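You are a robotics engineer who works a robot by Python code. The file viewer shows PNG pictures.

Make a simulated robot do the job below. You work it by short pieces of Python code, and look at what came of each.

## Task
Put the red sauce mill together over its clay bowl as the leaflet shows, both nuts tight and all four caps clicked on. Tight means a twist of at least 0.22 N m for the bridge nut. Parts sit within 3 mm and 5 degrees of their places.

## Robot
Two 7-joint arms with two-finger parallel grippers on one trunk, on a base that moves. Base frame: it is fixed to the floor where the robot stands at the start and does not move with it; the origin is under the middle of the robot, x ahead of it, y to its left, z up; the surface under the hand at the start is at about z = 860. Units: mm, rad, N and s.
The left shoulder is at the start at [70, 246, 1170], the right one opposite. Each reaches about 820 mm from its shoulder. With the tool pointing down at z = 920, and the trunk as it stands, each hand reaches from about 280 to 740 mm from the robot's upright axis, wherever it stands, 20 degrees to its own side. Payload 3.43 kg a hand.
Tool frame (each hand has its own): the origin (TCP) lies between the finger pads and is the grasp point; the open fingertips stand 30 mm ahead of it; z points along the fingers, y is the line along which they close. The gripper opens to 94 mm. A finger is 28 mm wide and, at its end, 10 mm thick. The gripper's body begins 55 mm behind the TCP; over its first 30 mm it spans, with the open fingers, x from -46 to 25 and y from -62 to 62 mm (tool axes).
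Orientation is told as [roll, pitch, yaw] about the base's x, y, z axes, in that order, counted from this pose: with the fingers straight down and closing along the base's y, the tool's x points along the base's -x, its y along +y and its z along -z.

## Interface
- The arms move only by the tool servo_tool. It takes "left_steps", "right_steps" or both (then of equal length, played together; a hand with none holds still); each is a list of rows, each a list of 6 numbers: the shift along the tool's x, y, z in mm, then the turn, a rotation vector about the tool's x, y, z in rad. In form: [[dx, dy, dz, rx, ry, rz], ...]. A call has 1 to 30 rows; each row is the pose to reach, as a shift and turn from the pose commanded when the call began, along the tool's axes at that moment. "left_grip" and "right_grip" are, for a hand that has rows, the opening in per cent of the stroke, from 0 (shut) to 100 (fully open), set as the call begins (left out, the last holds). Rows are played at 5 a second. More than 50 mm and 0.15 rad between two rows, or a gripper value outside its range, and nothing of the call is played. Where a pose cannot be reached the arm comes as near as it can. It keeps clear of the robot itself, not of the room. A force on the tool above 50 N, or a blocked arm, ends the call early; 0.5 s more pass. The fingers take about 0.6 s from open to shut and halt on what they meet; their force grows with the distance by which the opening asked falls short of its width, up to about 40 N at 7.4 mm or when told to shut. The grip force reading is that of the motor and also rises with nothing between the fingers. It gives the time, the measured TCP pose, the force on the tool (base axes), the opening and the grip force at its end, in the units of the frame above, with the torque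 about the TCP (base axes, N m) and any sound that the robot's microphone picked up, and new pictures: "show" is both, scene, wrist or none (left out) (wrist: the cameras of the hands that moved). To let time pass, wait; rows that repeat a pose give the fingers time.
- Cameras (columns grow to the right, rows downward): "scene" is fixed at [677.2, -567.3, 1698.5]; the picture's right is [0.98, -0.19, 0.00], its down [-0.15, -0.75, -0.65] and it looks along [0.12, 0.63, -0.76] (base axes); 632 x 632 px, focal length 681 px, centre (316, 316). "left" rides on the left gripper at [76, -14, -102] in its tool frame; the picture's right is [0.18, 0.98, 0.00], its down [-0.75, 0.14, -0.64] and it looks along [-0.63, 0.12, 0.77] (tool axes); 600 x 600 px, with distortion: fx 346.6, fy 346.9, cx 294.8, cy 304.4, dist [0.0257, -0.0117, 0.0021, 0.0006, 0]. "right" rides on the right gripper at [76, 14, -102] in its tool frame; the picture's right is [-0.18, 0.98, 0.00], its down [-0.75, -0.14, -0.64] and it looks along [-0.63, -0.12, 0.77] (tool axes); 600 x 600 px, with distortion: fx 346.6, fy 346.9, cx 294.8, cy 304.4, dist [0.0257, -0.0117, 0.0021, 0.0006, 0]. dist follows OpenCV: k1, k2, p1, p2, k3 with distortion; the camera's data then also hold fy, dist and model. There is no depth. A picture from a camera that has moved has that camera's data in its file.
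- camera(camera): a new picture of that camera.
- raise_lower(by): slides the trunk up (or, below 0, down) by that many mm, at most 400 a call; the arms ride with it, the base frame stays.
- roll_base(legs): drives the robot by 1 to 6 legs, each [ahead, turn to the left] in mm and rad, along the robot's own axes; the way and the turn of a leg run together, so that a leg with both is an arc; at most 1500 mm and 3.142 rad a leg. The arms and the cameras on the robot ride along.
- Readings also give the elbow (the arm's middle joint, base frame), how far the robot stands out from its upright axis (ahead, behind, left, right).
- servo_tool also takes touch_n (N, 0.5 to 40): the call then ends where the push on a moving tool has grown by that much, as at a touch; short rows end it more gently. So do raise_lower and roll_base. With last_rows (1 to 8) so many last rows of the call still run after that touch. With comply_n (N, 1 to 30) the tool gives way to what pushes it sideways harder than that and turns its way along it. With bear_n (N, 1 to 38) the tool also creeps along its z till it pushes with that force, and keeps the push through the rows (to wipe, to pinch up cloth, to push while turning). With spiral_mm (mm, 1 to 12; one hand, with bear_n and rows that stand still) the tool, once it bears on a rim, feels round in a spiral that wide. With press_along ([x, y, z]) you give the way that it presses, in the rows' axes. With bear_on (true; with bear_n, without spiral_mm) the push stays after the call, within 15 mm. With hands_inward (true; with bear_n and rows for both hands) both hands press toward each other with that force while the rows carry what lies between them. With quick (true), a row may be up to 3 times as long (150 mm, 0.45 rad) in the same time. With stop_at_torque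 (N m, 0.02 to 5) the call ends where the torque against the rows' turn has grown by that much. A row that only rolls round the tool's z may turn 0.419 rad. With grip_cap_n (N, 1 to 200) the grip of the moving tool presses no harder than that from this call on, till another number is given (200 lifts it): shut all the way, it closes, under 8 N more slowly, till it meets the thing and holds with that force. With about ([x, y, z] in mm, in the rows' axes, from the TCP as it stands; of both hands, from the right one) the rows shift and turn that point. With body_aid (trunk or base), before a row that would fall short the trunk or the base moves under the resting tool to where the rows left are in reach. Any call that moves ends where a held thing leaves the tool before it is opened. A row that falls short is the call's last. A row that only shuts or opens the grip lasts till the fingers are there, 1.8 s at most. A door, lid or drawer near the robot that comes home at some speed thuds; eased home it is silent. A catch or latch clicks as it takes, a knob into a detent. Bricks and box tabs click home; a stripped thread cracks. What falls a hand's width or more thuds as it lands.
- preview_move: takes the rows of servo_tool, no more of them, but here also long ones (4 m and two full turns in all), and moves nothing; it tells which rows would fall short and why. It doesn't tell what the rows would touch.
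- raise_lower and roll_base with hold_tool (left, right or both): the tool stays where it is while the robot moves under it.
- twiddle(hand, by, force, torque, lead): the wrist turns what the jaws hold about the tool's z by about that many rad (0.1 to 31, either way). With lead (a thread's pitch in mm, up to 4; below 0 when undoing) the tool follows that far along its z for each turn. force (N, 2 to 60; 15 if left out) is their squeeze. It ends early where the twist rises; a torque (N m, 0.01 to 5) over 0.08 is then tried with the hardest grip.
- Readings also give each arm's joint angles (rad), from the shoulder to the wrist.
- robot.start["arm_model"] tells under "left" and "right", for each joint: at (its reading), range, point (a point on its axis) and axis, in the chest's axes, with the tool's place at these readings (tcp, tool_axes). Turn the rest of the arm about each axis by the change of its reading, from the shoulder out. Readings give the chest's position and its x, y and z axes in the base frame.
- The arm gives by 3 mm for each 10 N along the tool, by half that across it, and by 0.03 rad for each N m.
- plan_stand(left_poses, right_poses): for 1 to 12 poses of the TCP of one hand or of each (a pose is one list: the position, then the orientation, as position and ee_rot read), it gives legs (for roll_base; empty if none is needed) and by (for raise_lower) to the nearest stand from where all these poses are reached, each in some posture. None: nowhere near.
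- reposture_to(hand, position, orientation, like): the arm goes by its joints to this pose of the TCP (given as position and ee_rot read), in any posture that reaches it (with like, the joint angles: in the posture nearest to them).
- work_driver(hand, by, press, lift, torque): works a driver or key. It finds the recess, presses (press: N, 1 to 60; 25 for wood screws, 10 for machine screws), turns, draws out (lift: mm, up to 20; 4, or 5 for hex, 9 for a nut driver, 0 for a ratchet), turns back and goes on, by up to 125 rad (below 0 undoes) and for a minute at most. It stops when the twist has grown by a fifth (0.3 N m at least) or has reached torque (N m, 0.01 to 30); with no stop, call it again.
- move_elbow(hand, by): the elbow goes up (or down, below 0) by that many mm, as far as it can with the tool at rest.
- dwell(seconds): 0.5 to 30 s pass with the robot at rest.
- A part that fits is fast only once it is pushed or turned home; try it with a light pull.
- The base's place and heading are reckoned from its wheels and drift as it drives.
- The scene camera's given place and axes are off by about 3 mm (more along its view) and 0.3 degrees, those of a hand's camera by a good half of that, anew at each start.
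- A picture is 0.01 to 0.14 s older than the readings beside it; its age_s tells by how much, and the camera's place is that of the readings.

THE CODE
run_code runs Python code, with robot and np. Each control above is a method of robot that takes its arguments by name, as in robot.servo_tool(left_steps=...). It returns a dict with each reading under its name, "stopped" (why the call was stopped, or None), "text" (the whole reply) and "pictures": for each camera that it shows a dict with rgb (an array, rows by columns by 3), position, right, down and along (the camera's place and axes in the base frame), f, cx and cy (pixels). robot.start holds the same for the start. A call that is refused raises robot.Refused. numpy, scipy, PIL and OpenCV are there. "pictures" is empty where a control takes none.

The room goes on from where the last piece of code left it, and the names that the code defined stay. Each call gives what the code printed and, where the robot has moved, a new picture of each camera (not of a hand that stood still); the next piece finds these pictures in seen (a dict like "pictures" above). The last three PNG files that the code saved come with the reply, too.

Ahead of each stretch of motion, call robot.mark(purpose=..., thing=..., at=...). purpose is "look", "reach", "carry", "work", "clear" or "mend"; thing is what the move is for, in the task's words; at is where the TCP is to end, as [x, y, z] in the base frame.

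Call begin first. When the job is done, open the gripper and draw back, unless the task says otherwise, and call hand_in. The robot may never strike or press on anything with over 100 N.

Request:
begin()

```text
The code runs in /workdir/runs/start0.
t: 0.0
left_position: [453.6, 373.4, 1174.8]
left_ee_rot: [-0.001, 0.001, 0.0]
left_ft_force: [0.5, 0.3, -0.2]
left_wrist_torque: [-0.01, -0.01, 0.01]
left_width: 94.1
left_grasp_force: 0.0
left_joint angles: [2.941, -0.047, -0.391, 1.742, 0.548, -1.463, 0.003]
left_elbow: [154.0, 246.2, 1451.3]
right_position: [584.8, -98.5, 1200.6]
right_ee_rot: [-0.001, -0.001, 0.0]
right_ft_force: [0.5, -0.1, 0.3]
right_wrist_torque: [-0.03, -0.03, -0.01]
right_width: 93.9
right_grasp_force: 0.0
right_joint angles: [2.473, -0.072, 0.398, 0.976, 0.391, -1.838, 0.949]
right_elbow: [268.6, -216.0, 1379.7]
trunk travel left (down, up): [-750.0, 90.0]
robot x, y, heading: [-2.3, -1.9, -0.005]
stands out: [645.0, 272.0, 435.0, 309.0]
chest position: [0.6, -0.4, 1169.9]
chest axes: [[1.0, 0.0, -0.0001], [0.0, 1.0, -0.0001], [0.0001, 0.0001, 1.0]]
at 0 s; pictures: scene, right, left
```

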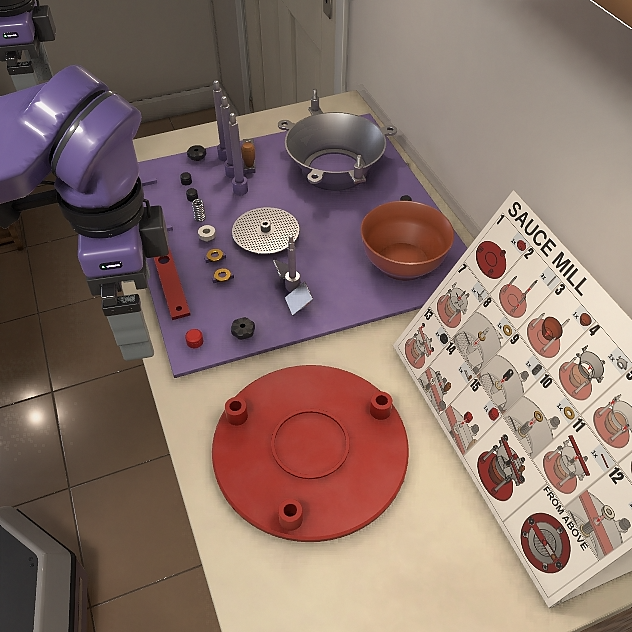

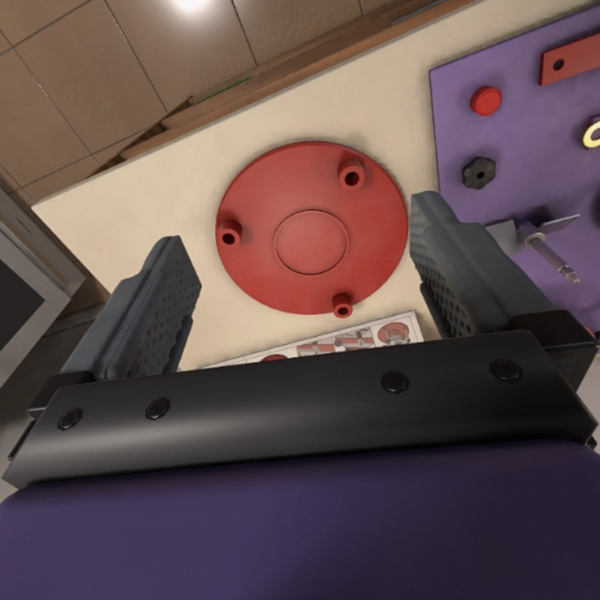

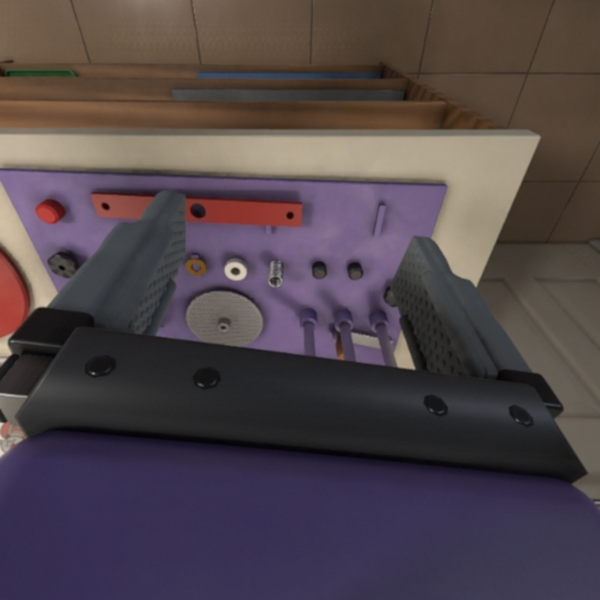

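```python
from PIL import Image
import cv2, json
print(robot.start.keys())
P=robot.start['pictures']
for k,v in P.items():
    print(k,{a:(b if a!='rgb' else b.shape) for a,b in v.items()})
print(robot.start['arm_model'])
im=Image.fromarray(P['scene']['rgb'])
im.crop((380,180,632,620)).resize((252*4,440*4),Image.LANCZOS).save('a.png')
im.crop((130,70,470,390)).resize((340*4,320*4),Image.LANCZOS).save('b.png')
```

```text
dict_keys(['stopped', 'text', 't', 'left_position', 'left_ee_rot', 'left_ft_force', 'left_wrist_torque', 'left_width', 'left_grasp_force', 'left_joint angles', 'left_elbow', 'right_position', 'right_ee_rot', 'right_ft_force', 'right_wrist_torque', 'right_width', 'right_grasp_force', 'right_joint angles', 'right_elbow', 'trunk travel left (down, up)', 'robot x, y, heading', 'stands out', 'chest position', 'chest axes', 'pictures', 'arm_model'])
scene {'position': array([ 677.2, -567.3, 1698.5]), 'right': array([ 0.9815, -0.1915,  0.    ]), 'down': array([-0.1463, -0.7501, -0.645 ]), 'along': array([ 0.1235,  0.633 , -0.7642]), 'f': 680.9, 'cx': 316.0, 'cy': 316.0, 'age_s': 0.098, 'rgb': (632, 632, 3)}
right {'position': array([ 507.7,  -84.6, 1302.2]), 'right': array([0.1836, 0.983 , 0.0017]), 'down': array([ 0.7531, -0.1417,  0.6424]), 'along': array([ 0.6317, -0.1167, -0.7663]), 'f': 346.6, 'cx': 294.8, 'cy': 304.4, 'fy': 346.9, 'dist': array([ 0.0257, -0.0117,  0.0021,  0.0006,  0.    ]), 'model': 'radial', 'age_s': 0.046, 'rgb': (600, 600, 3)}
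left {'position': array([ 377.5,  357.5, 1278.8]), 'right': array([-1.837e-01,  9.829e-01,  3.000e-04]), 'down': array([0.7536, 0.1407, 0.6421]), 'along': array([ 0.6311,  0.1182, -0.7666]), 'f': 346.6, 'cx': 294.8, 'cy': 304.4, 'fy': 346.9, 'dist': array([ 0.0257, -0.0117,  0.0021,  0.0006,  0.    ]), 'model': 'radial', 'age_s': 0.043, 'rgb': (600, 600, 3)}
{'left': {'at': [2.94123, -0.048, -0.39078, 1.74201, 0.54838, -1.46276, 0.00436], 'range': [[-1.15192, 2.96706], [-0.40143, 2.56563], [-2.56563, 2.56563], [0.03491, 2.51327], [-2.86234, 2.86234], [-2.86234, 2.86234], [-3.00197, 3.00197]], 'point': [[69.8, 177.0, 0.1], [69.8, 246.2, 0.1], [87.1, 242.0, 85.1], [154.3, 243.6, 278.6], [257.1, 285.1, 271.0], [453.3, 372.2, 195.9], [453.3, 372.3, 140.9]], 'axis': [[0.0, -1.0, -0.0001], [-0.98, 0.0, 0.1989], [-0.1987, 0.048, -0.9789], [-0.3645, 0.9235, 0.1193], [-0.8626, -0.3831, 0.3303], [-0.0038, -0.8662, 0.4997], [-0.0005, -0.0005, 1.0]], 'slides': [False, False, False, False, False, False, False], 'tcp': [453.4, 372.3, 5.9], 'tool_axes': [[-1.0, -0.0003, -0.0005], [-0.0003, 1.0, 0.0005], [0.0005, 0.0005, -1.0]]}, 'right': {'at': [2.47296, -0.07226, 0.39828, 0.97529, 0.3906, -1.83783, 0.94981], 'range': [[-1.15192, 2.96706], [-0.40143, 2.56563], [-2.56563, 2.56563], [0.03491, 2.51327], [-2.86234, 2.86234], [-2.86234, 2.86234], [-3.00197, 3.00197]], 'point': [[69.8, -177.2, 0.1], [69.8, -246.4, 0.1], [123.5, -240.1, 68.0], [269.8, -214.0, 209.1], [372.9, -180.1, 232.6], [584.7, -98.0, 220.8], [584.7, -98.0, 165.8]], 'axis': [[0.0, -1.0, -0.0001], [0.7848, 0.0001, -0.6198], [0.6182, 0.0721, 0.7827], [-0.3456, 0.9193, 0.1883], [0.9312, 0.3607, -0.052], [0.7043, -0.5038, -0.5001], [0.0003, 0.0003, -1.0]], 'slides': [False, False, False, False, False, False, False], 'tcp': [584.7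, -98.0, 30.8], 'tool_axes': [[-1.0, 0.0001, -0.0003], [0.0001, 1.0, 0.0003], [0.0003, 0.0003, -1.0]]}}
at 0 s; pictures: a.png, b.png
```

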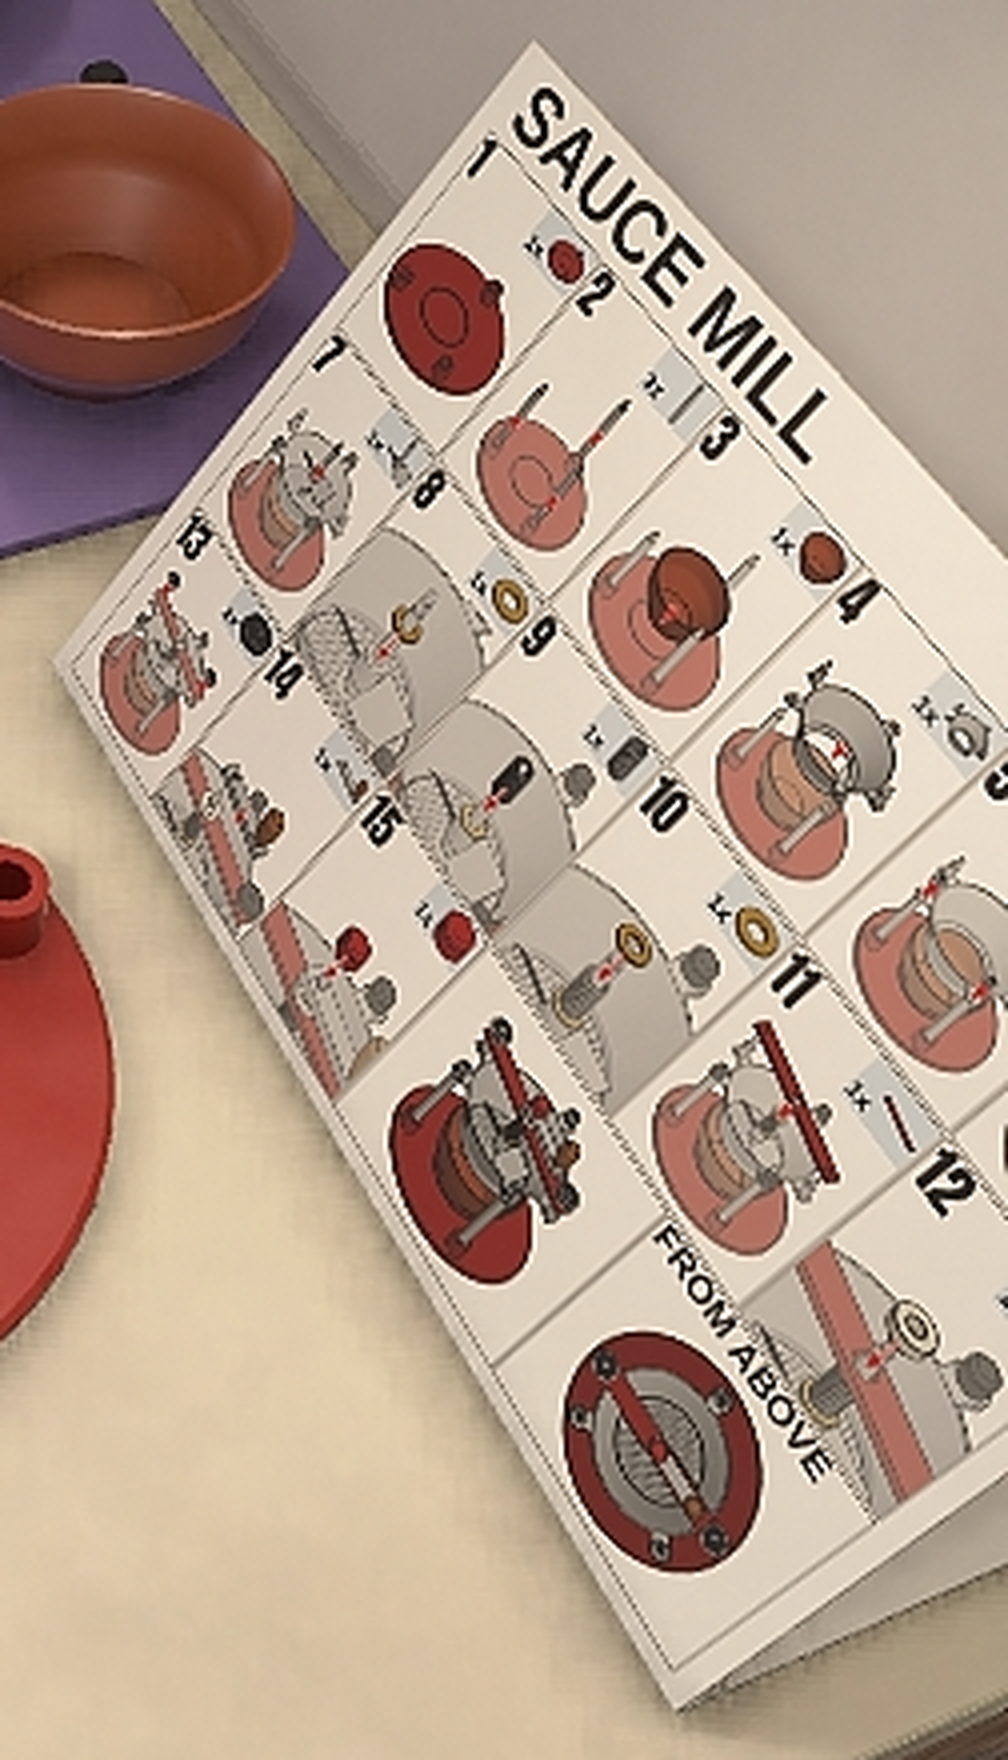

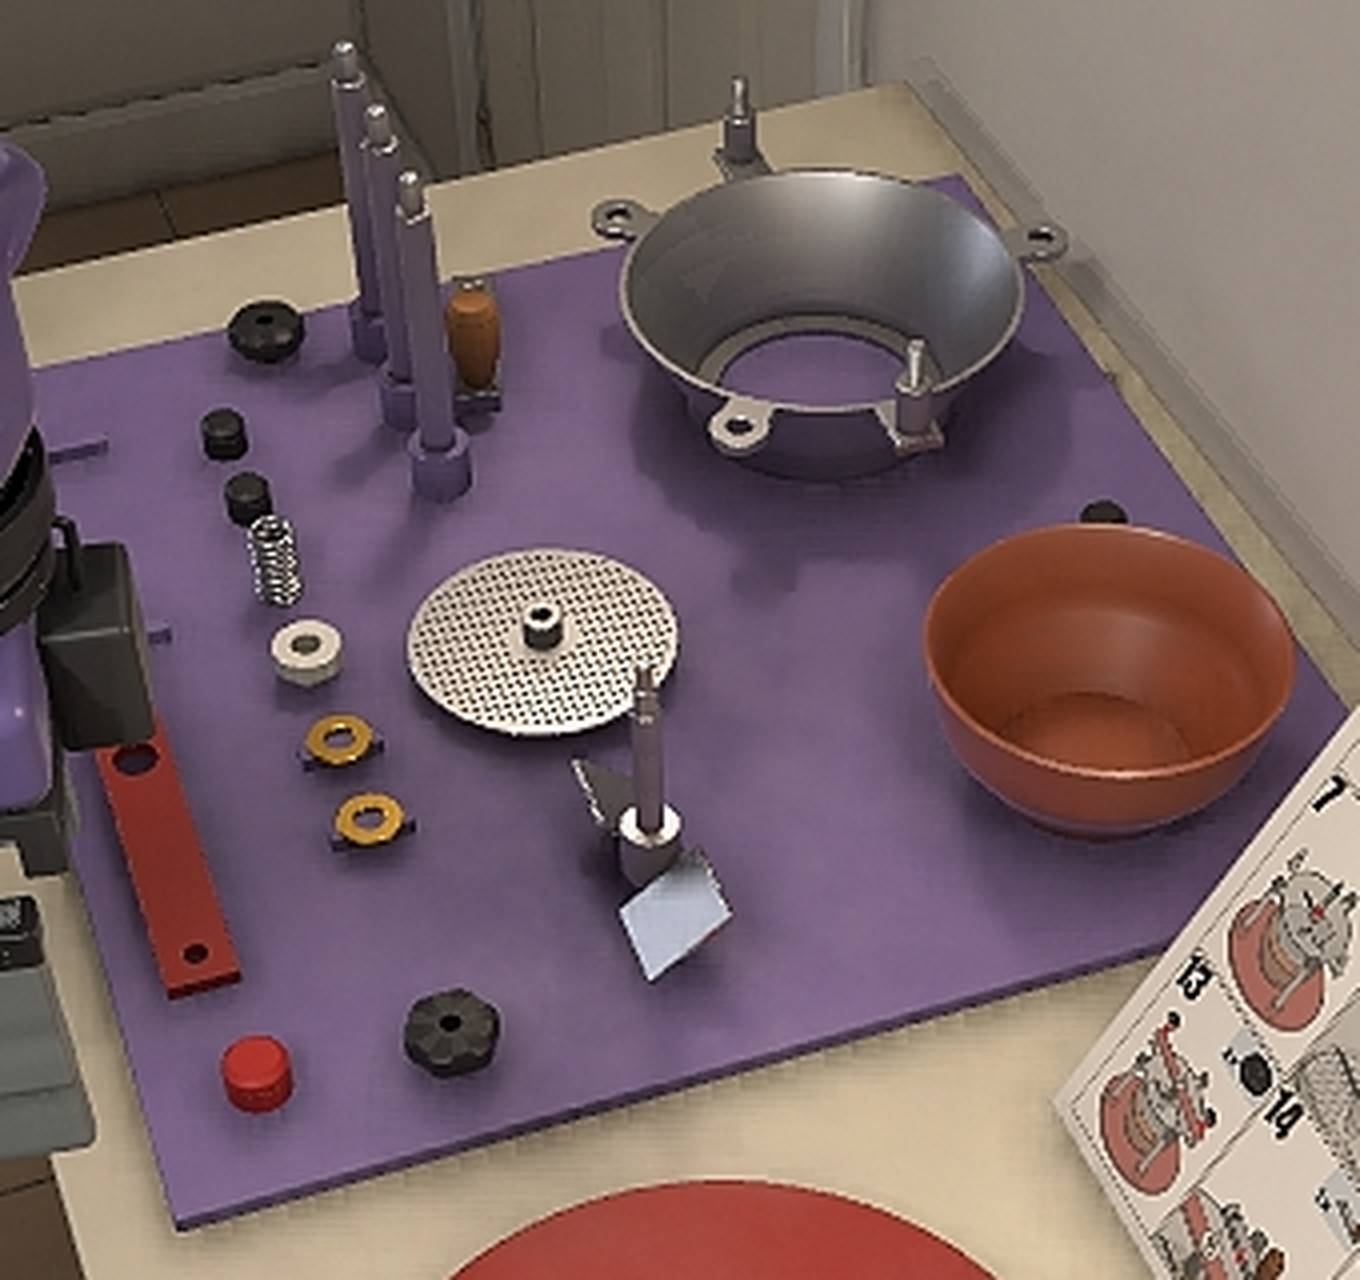

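```python
ims=[]
for i in range(6):
    r=robot.camera(camera='scene'); ims.append(r['pictures']['scene']['rgb'].astype(float))
print(r['text'])
print([np.abs(ims[0]-x).mean() for x in ims])
S0=np.mean(ims,0).astype(np.uint8)
SC=r['pictures']['scene']
# leaflet corners in the picture: TL, BL, BR ; use grid lines
# from the enlargement (x4, offset 380,180)
TL=np.array([380+535/4,180+40/4]); BL=np.array([380+55/4,180+665/4]); BR=np.array([380+678/4,180+1710/4])
def ray(c,u,v):
    if 'dist' in c:
        K=np.array([[c['f'],0,c['cx']],[0,c['fy'],c['cy']],[0,0,1]])
        x,y=cv2.undistortPoints(np.array([[[u,v]]],float),K,c['dist'])[0,0]
    else:
        x,y=(u-c['cx'])/c['f'],(v-c['cy'])/c['f']
    d=c['along']+x*c['right']+y*c['down']
    return c['position'],d/np.linalg.norm(d)
def onz(c,u,v,z):
    o,d=ray(c,u,v); return o+d*(z-o[2])/d[2]
def proj(c,p):
    p=np.atleast_2d(np.array(p,float))-c['position']
    X=np.stack([p@c['right'],p@c['down'],p@c['along']],1)
    x=X[:,0]/X[:,2]; y=X[:,1]/X[:,2]
    if 'dist' in c:
        k1,k2,p1,p2,k3=c['dist']; r2=x*x+y*y; k=1+k1*r2+k2*r2**2+k3*r2**3
        x,y=x*k+2*p1*x*y+p2*(r2+2*x*x), y*k+p1*(r2+2*y*y)+2*p2*x*y
        o=np.stack([c['cx']+c['f']*x,c['cy']+c['fy']*y],1)
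    else: o=np.stack([c['cx']+c['f']*x,c['cy']+c['f']*y],1)
    return o[0] if len(o)==1 else o
a=onz(SC,*BL,860); b=onz(SC,*BR,860); print(a,b,np.linalg.norm(a-b))
e=(b-a)/np.linalg.norm(b-a)
o,d=ray(SC,*TL); t=((a-o)@e)/(d@e); c=o+t*d; print(c,np.linalg.norm(c-a))
W=np.linalg.norm(b-a);H=np.linalg.norm(c-a)
src=np.float32([TL,proj(SC,c+b-a),BR,BL]); s=4
dst=np.float32([[0,0],[W*s,0],[W*s,H*s],[0,H*s]])
M=cv2.getPerspectiveTransform(src,dst)
R=cv2.warpPerspective(S0,M,(int(W*s),int(H*s)),flags=cv2.INTER_CUBIC)
Image.fromarray(R).save('a.png')
```

```text
taken
[np.float64(0.0), np.float64(0.7946860145275864), np.float64(0.796536178764087), np.float64(0.7967181074080009), np.float64(0.7952259587138814), np.float64(0.7957517158040912)]
[919.46296863  43.77348935 860.        ] [ 997.54362547 -368.86115881  860.        ] 419.95707141278046
[1065.72117696   71.44915116 1123.38223465] 302.5352992463062
at 0 s; pictures: a.png
```

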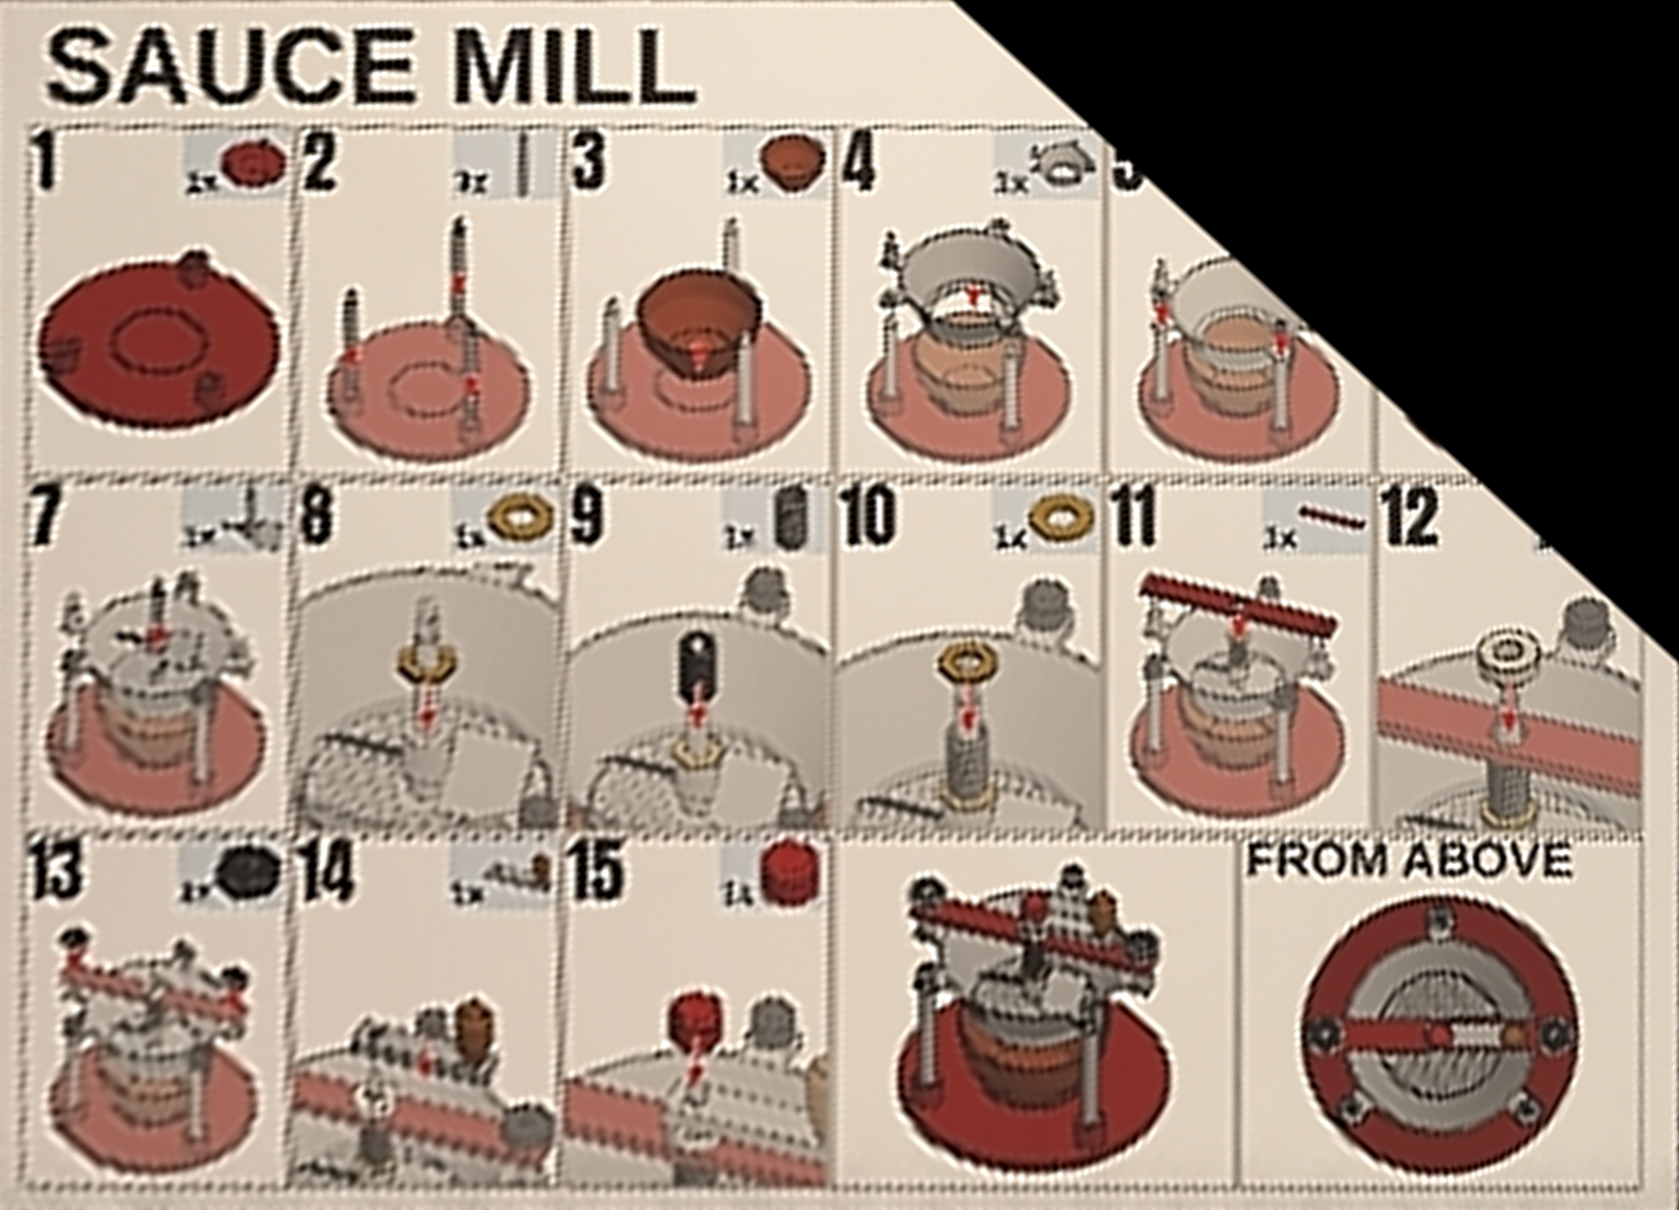

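```python
def avg(cam,n=4):
    ims=[]
    for i in range(n):
        r=robot.camera(camera=cam); ims.append(r['pictures'][cam]['rgb'].astype(float))
    c=dict(r['pictures'][cam]); c['rgb']=np.mean(ims,0).round().astype(np.uint8); return c
SC=avg('scene'); L0=avg('left'); R0=avg('right')
def ortho(c,z,x0,x1,y0,y1,s=2,grid=50):
    # top view: up = +x, left = +y
    xs=np.arange(x1,x0,-1/s); ys=np.arange(y1,y0,-1/s)
    X,Y=np.meshgrid(xs,ys,indexing='ij')
    uv=proj(c,np.stack([X.ravel(),Y.ravel(),np.full(X.size,z)],1)).reshape(X.shape+(2,)).astype(np.float32)
    im=cv2.remap(c['rgb'],uv[...,0],uv[...,1],cv2.INTER_CUBIC)
    if grid:
        ov=im.copy()
        for x in np.arange(np.ceil(x0/grid)*grid,x1,grid):
            r_=int(round((x1-x)*s)); cv2.line(ov,(0,r_),(im.shape[1],r_),(0,255,0),1); cv2.putText(im,'%d'%x,(2,r_-2),0,0.45,(0,255,255),1);cv2.putText(ov,'%d'%x,(2,r_-2),0,0.45,(0,255,255),1)
        for y in np.arange(np.ceil(y0/grid)*grid,y1,grid):
            c_=int(round((y1-y)*s)); cv2.line(ov,(c_,0),(c_,im.shape[0]),(0,255,0),1); cv2.putText(im,'%d'%y,(c_+2,12),0,0.45,(0,255,255),1);cv2.putText(ov,'%d'%y,(c_+2,12),0,0.45,(0,255,255),1)
        im=cv2.addWeighted(im,0.7,ov,0.3,0)
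    return im
def save(a,n): Image.fromarray(a).save(n)
save(ortho(SC,860,400,1150,-450,750,1.4),'a.png')
save(ortho(L0,860,400,1150,-450,750,1.4),'b.png')
save(ortho(R0,860,400,1150,-450,750,1.4),'c.png')
```

```text
at 0 s; pictures: a.png, b.png, c.png
```

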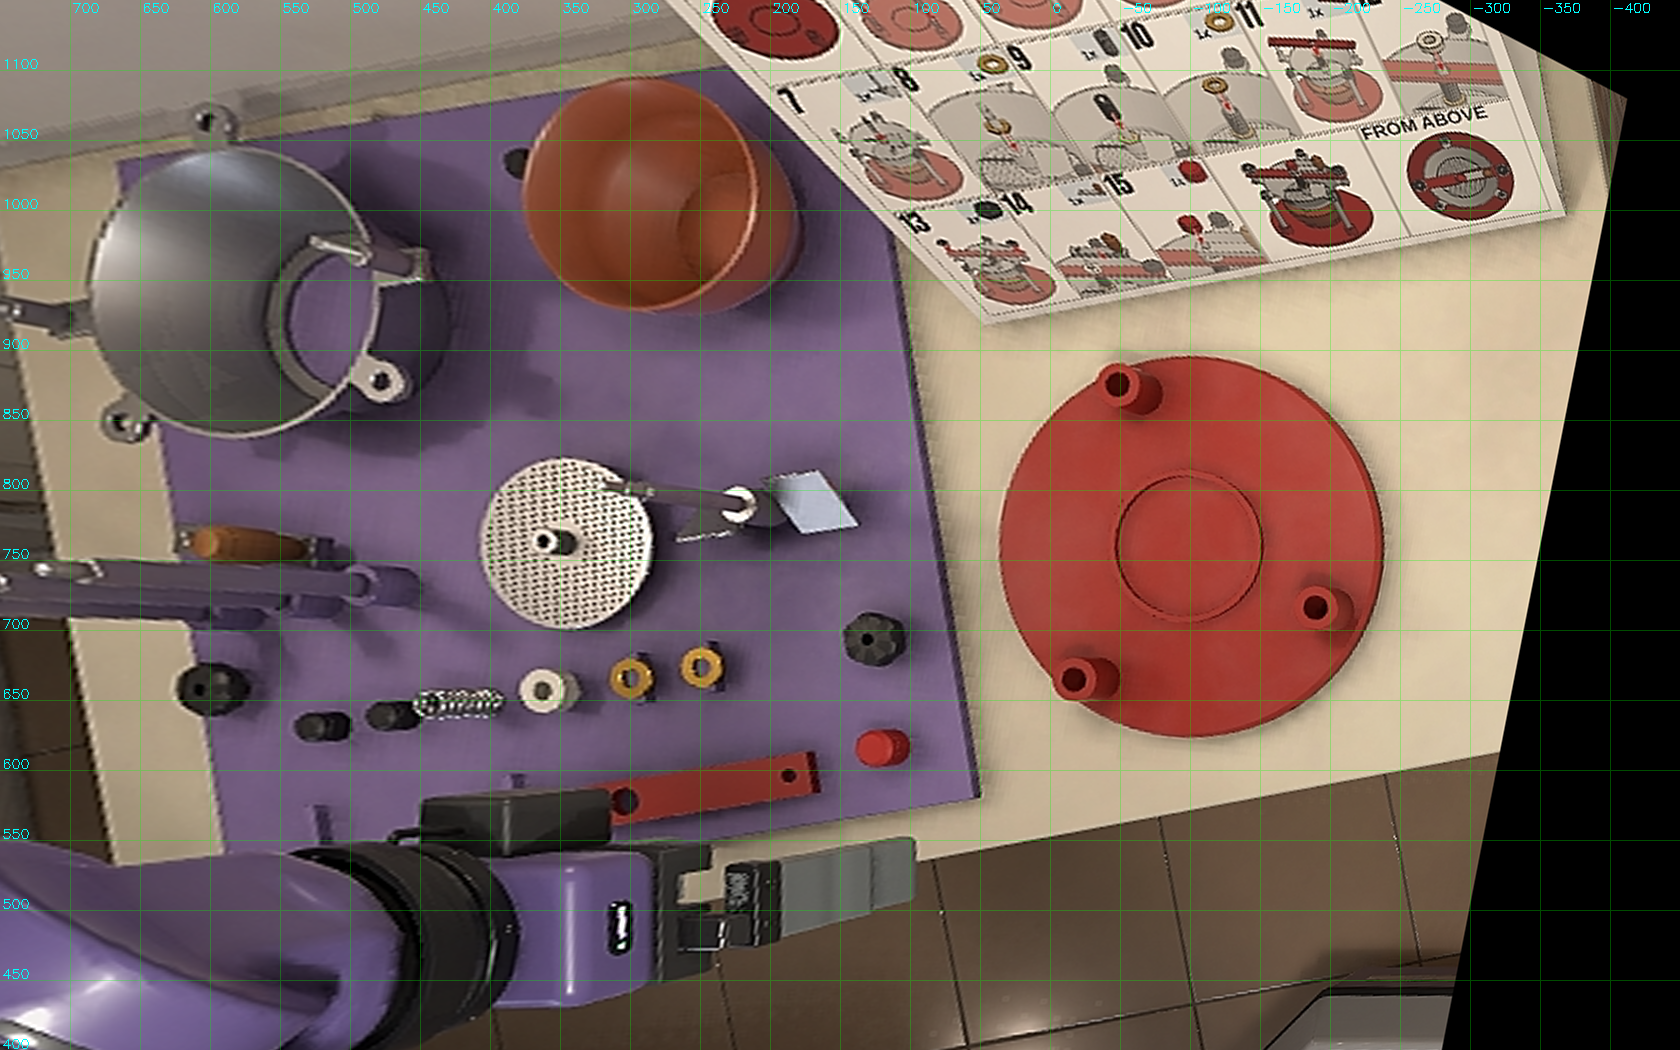

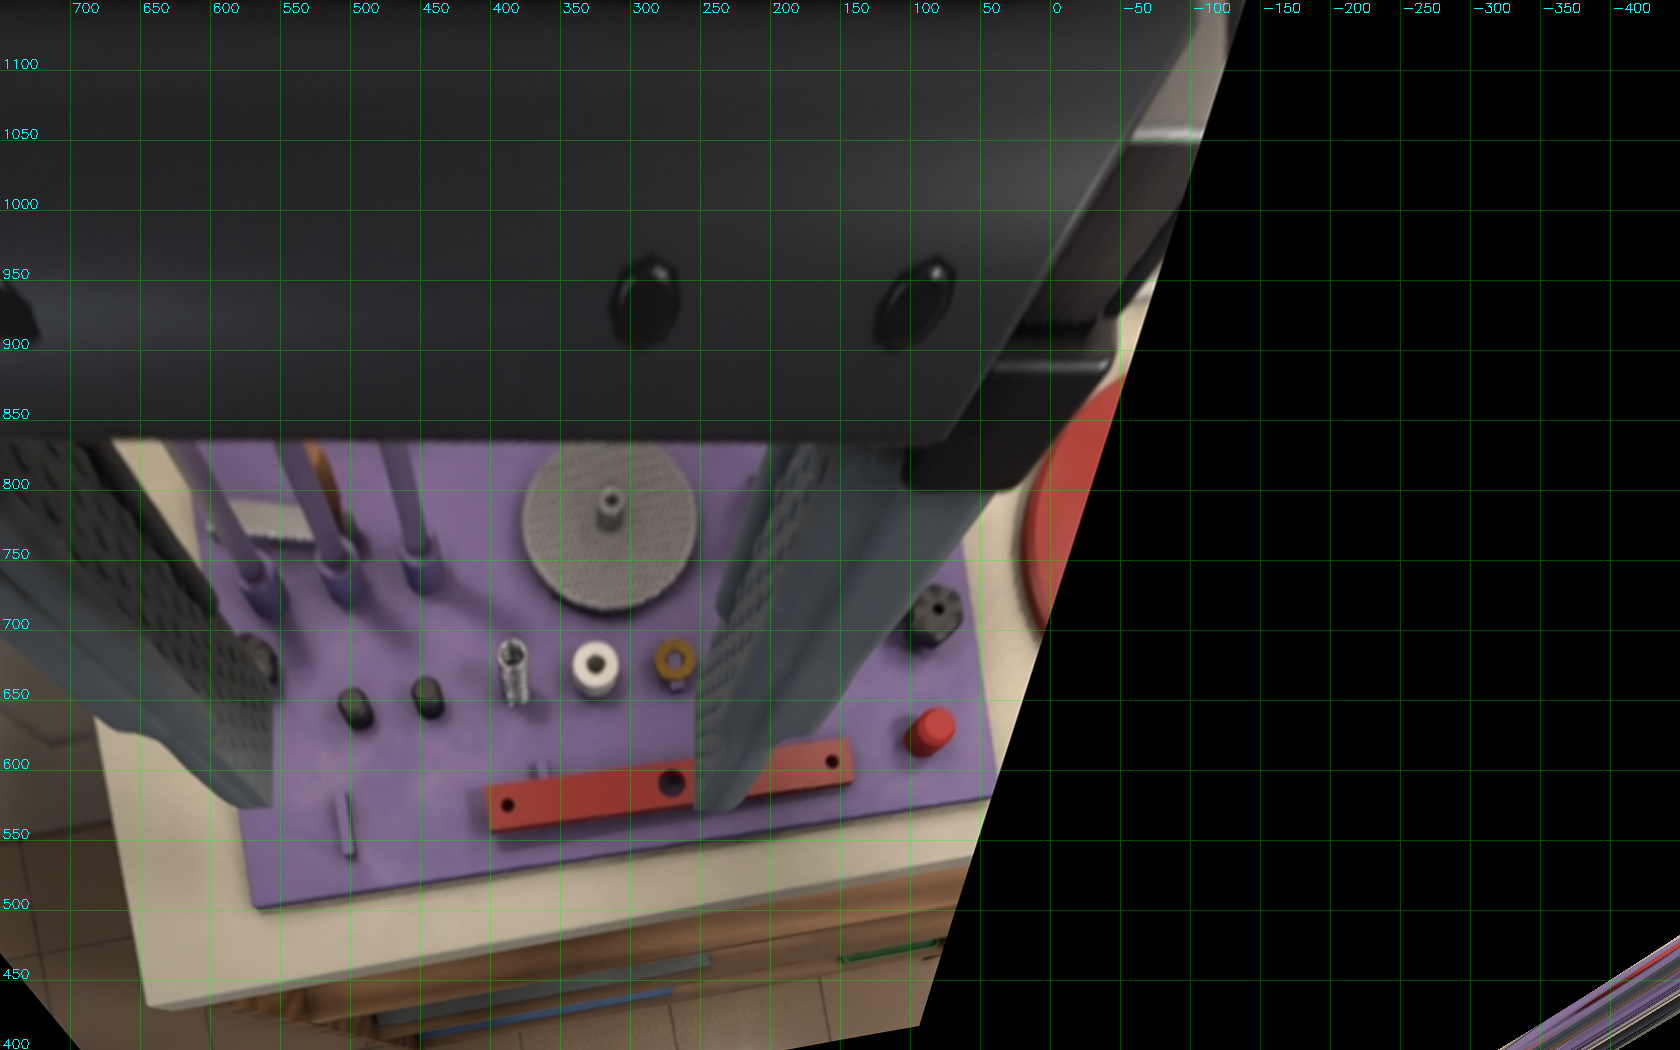

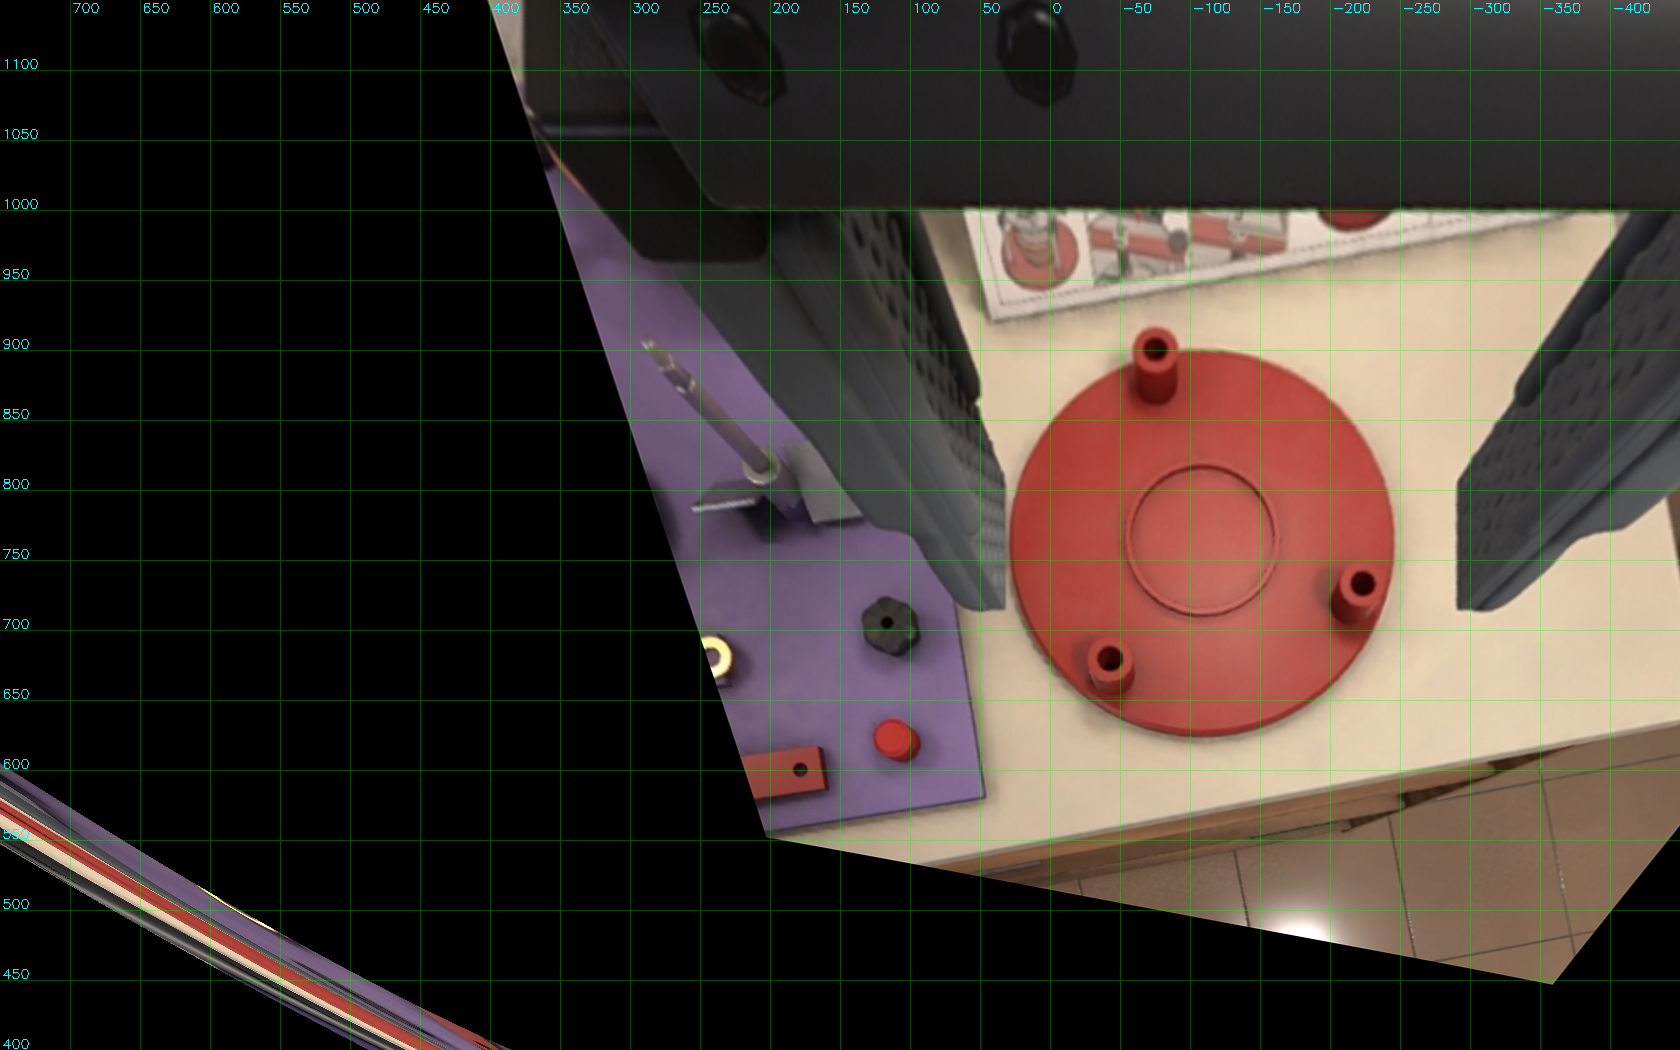

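```python
def zoom(c,x0,y0,x1,y1,s=8,step=10,pts=None,gamma=1.0):
    im=c['rgb'] if isinstance(c,dict) else c
    # exact pixel-centre mapping
    us=x0+np.arange(int((x1-x0)*s))/s; vs=y0+np.arange(int((y1-y0)*s))/s
    U,V=np.meshgrid(us,vs)
    z=cv2.remap(im,U.astype(np.float32),V.astype(np.float32),cv2.INTER_CUBIC)
    if gamma!=1: z=(255*(z/255.)**gamma).astype(np.uint8)
    z=np.ascontiguousarray(z)
    if step:
        for u in range(int(np.ceil(x0/step)*step),int(x1),step):
            X=int(round((u-x0)*s)); cv2.line(z,(X,0),(X,8),(0,255,0),1); cv2.putText(z,str(u),(X+2,20),0,0.42,(0,255,0),1)
            for v in range(int(np.ceil(y0/step)*step),int(y1),step):
                Y=int(round((v-y0)*s)); cv2.circle(z,(X,Y),1,(0,255,0),-1)
        for v in range(int(np.ceil(y0/step)*step),int(y1),step):
            Y=int(round((v-y0)*s)); cv2.line(z,(0,Y),(8,Y),(0,255,0),1); cv2.putText(z,str(v),(10,Y+4),0,0.42,(0,255,0),1)
    if pts is not None:
        for p in np.atleast_2d(pts):
            if np.all(np.abs(p)<5000): cv2.circle(z,(int(round((p[0]-x0)*s)),int(round((p[1]-y0)*s))),1,(0,255,255),-1)
    return z
save(zoom(SC,170,70,290,220,9,gamma=.8),'a.png')
save(zoom(SC,270,80,470,290,7,gamma=.8),'b.png')
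save(zoom(L0,170,190,410,380,6,gamma=.8),'c.png')
```

```text
at 0 s; pictures: a.png, b.png, c.png
```

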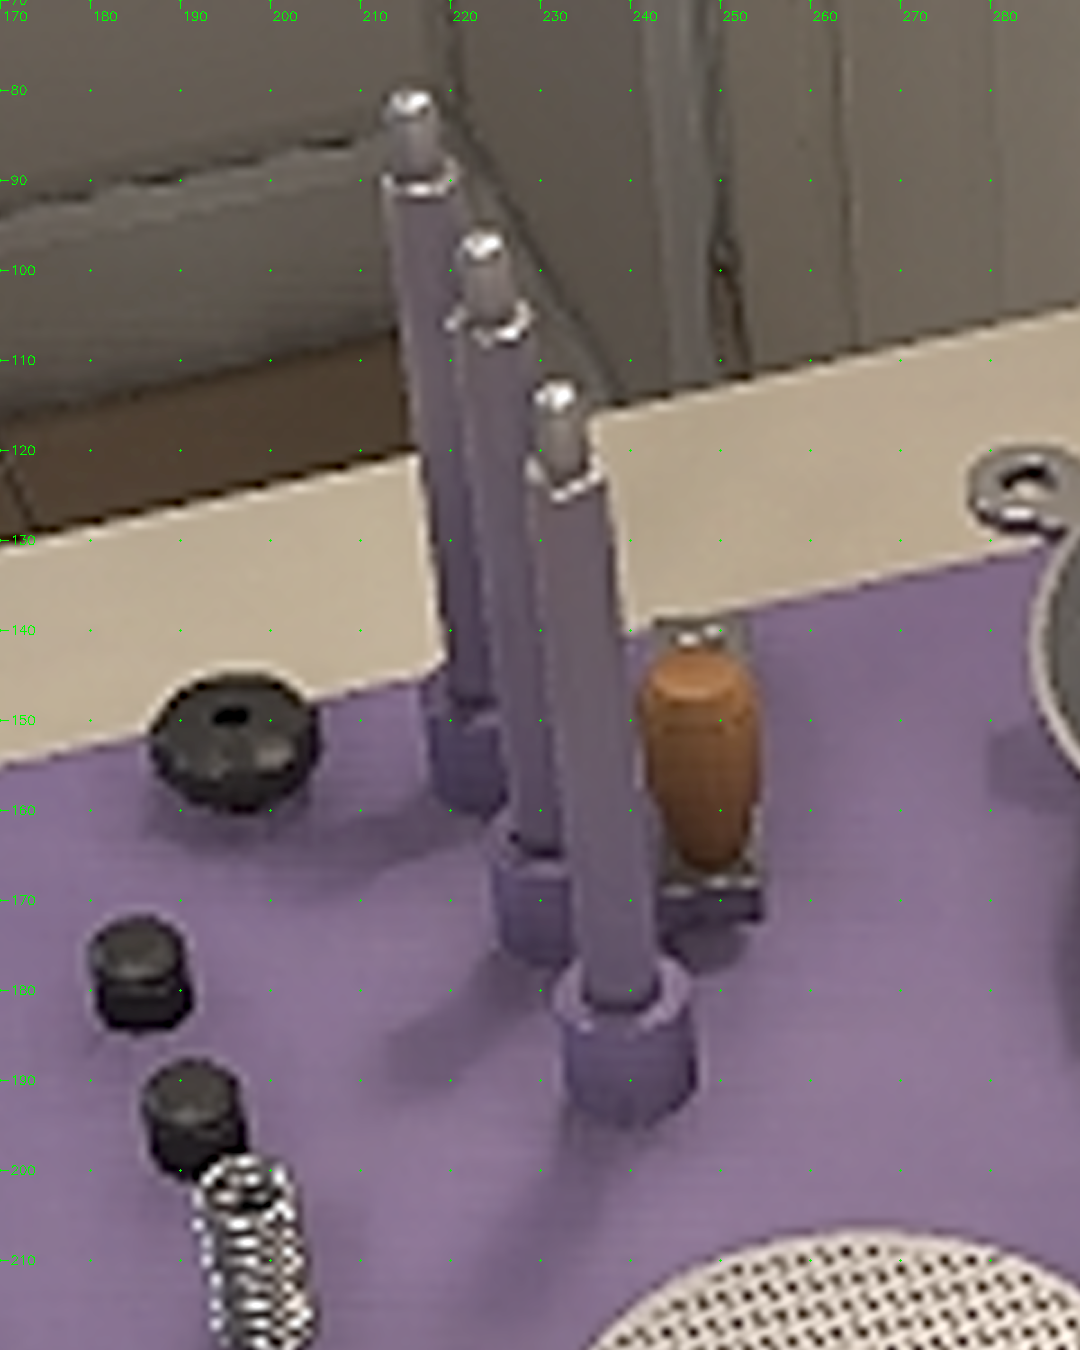

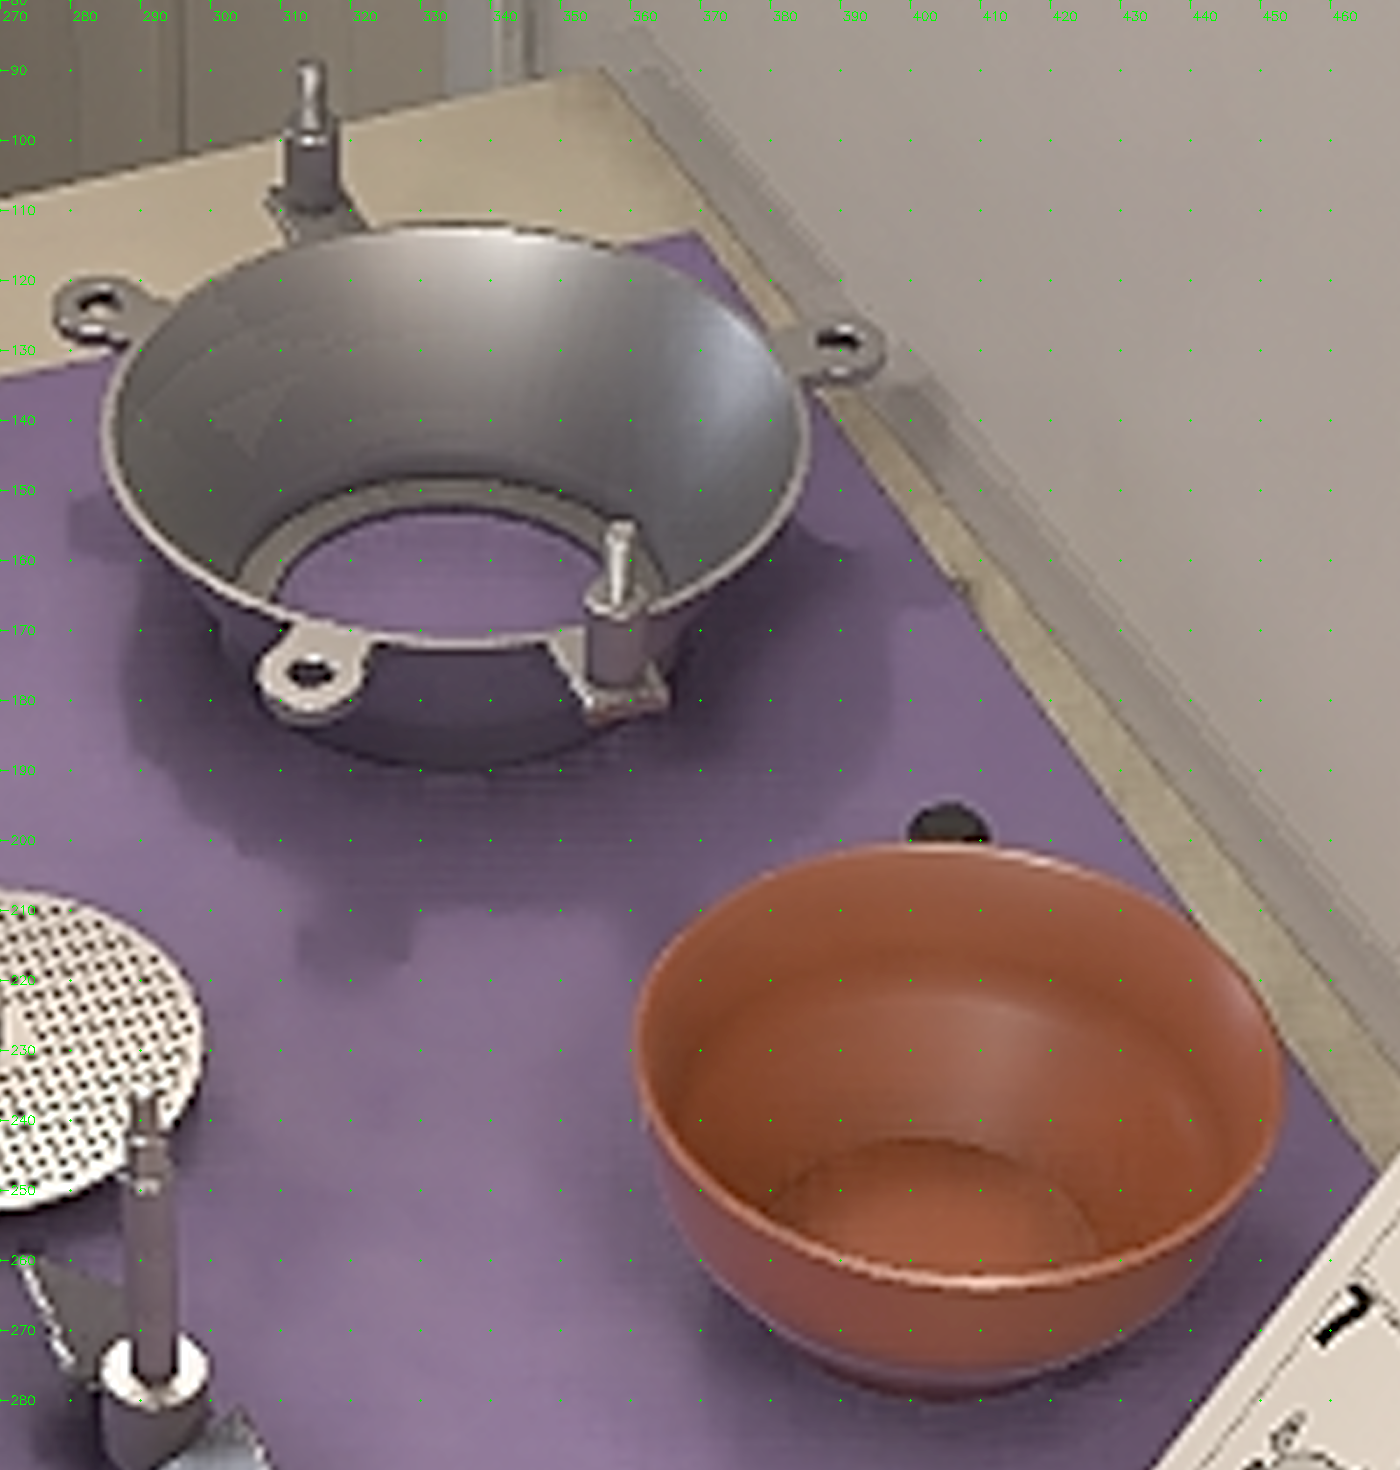

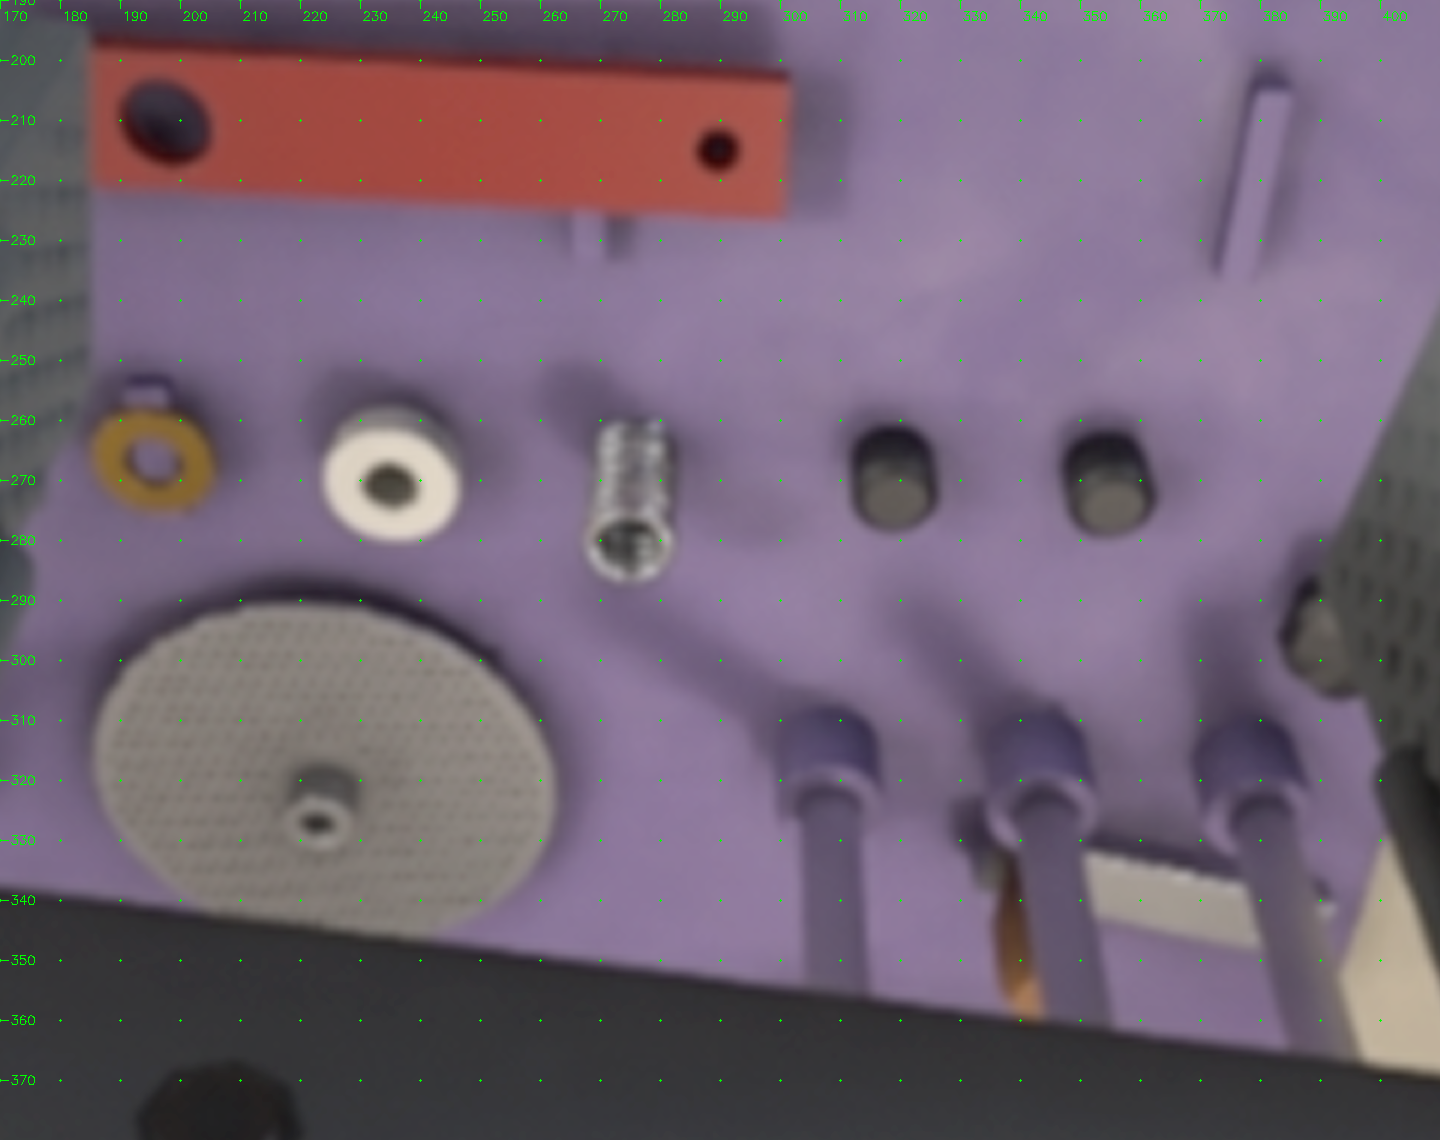

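```python
save(zoom(SC,205,355,415,550,7,gamma=.8),'a.png')
save(zoom(R0,205,130,415,330,7,gamma=.8),'b.png')
save(np.hstack([zoom(SC,150,195,330,355,5,gamma=.8),zoom(R0,420,130,600,290,5,gamma=.8)]),'c.png')
```

```text
at 0 s; pictures: a.png, b.png, c.png
```

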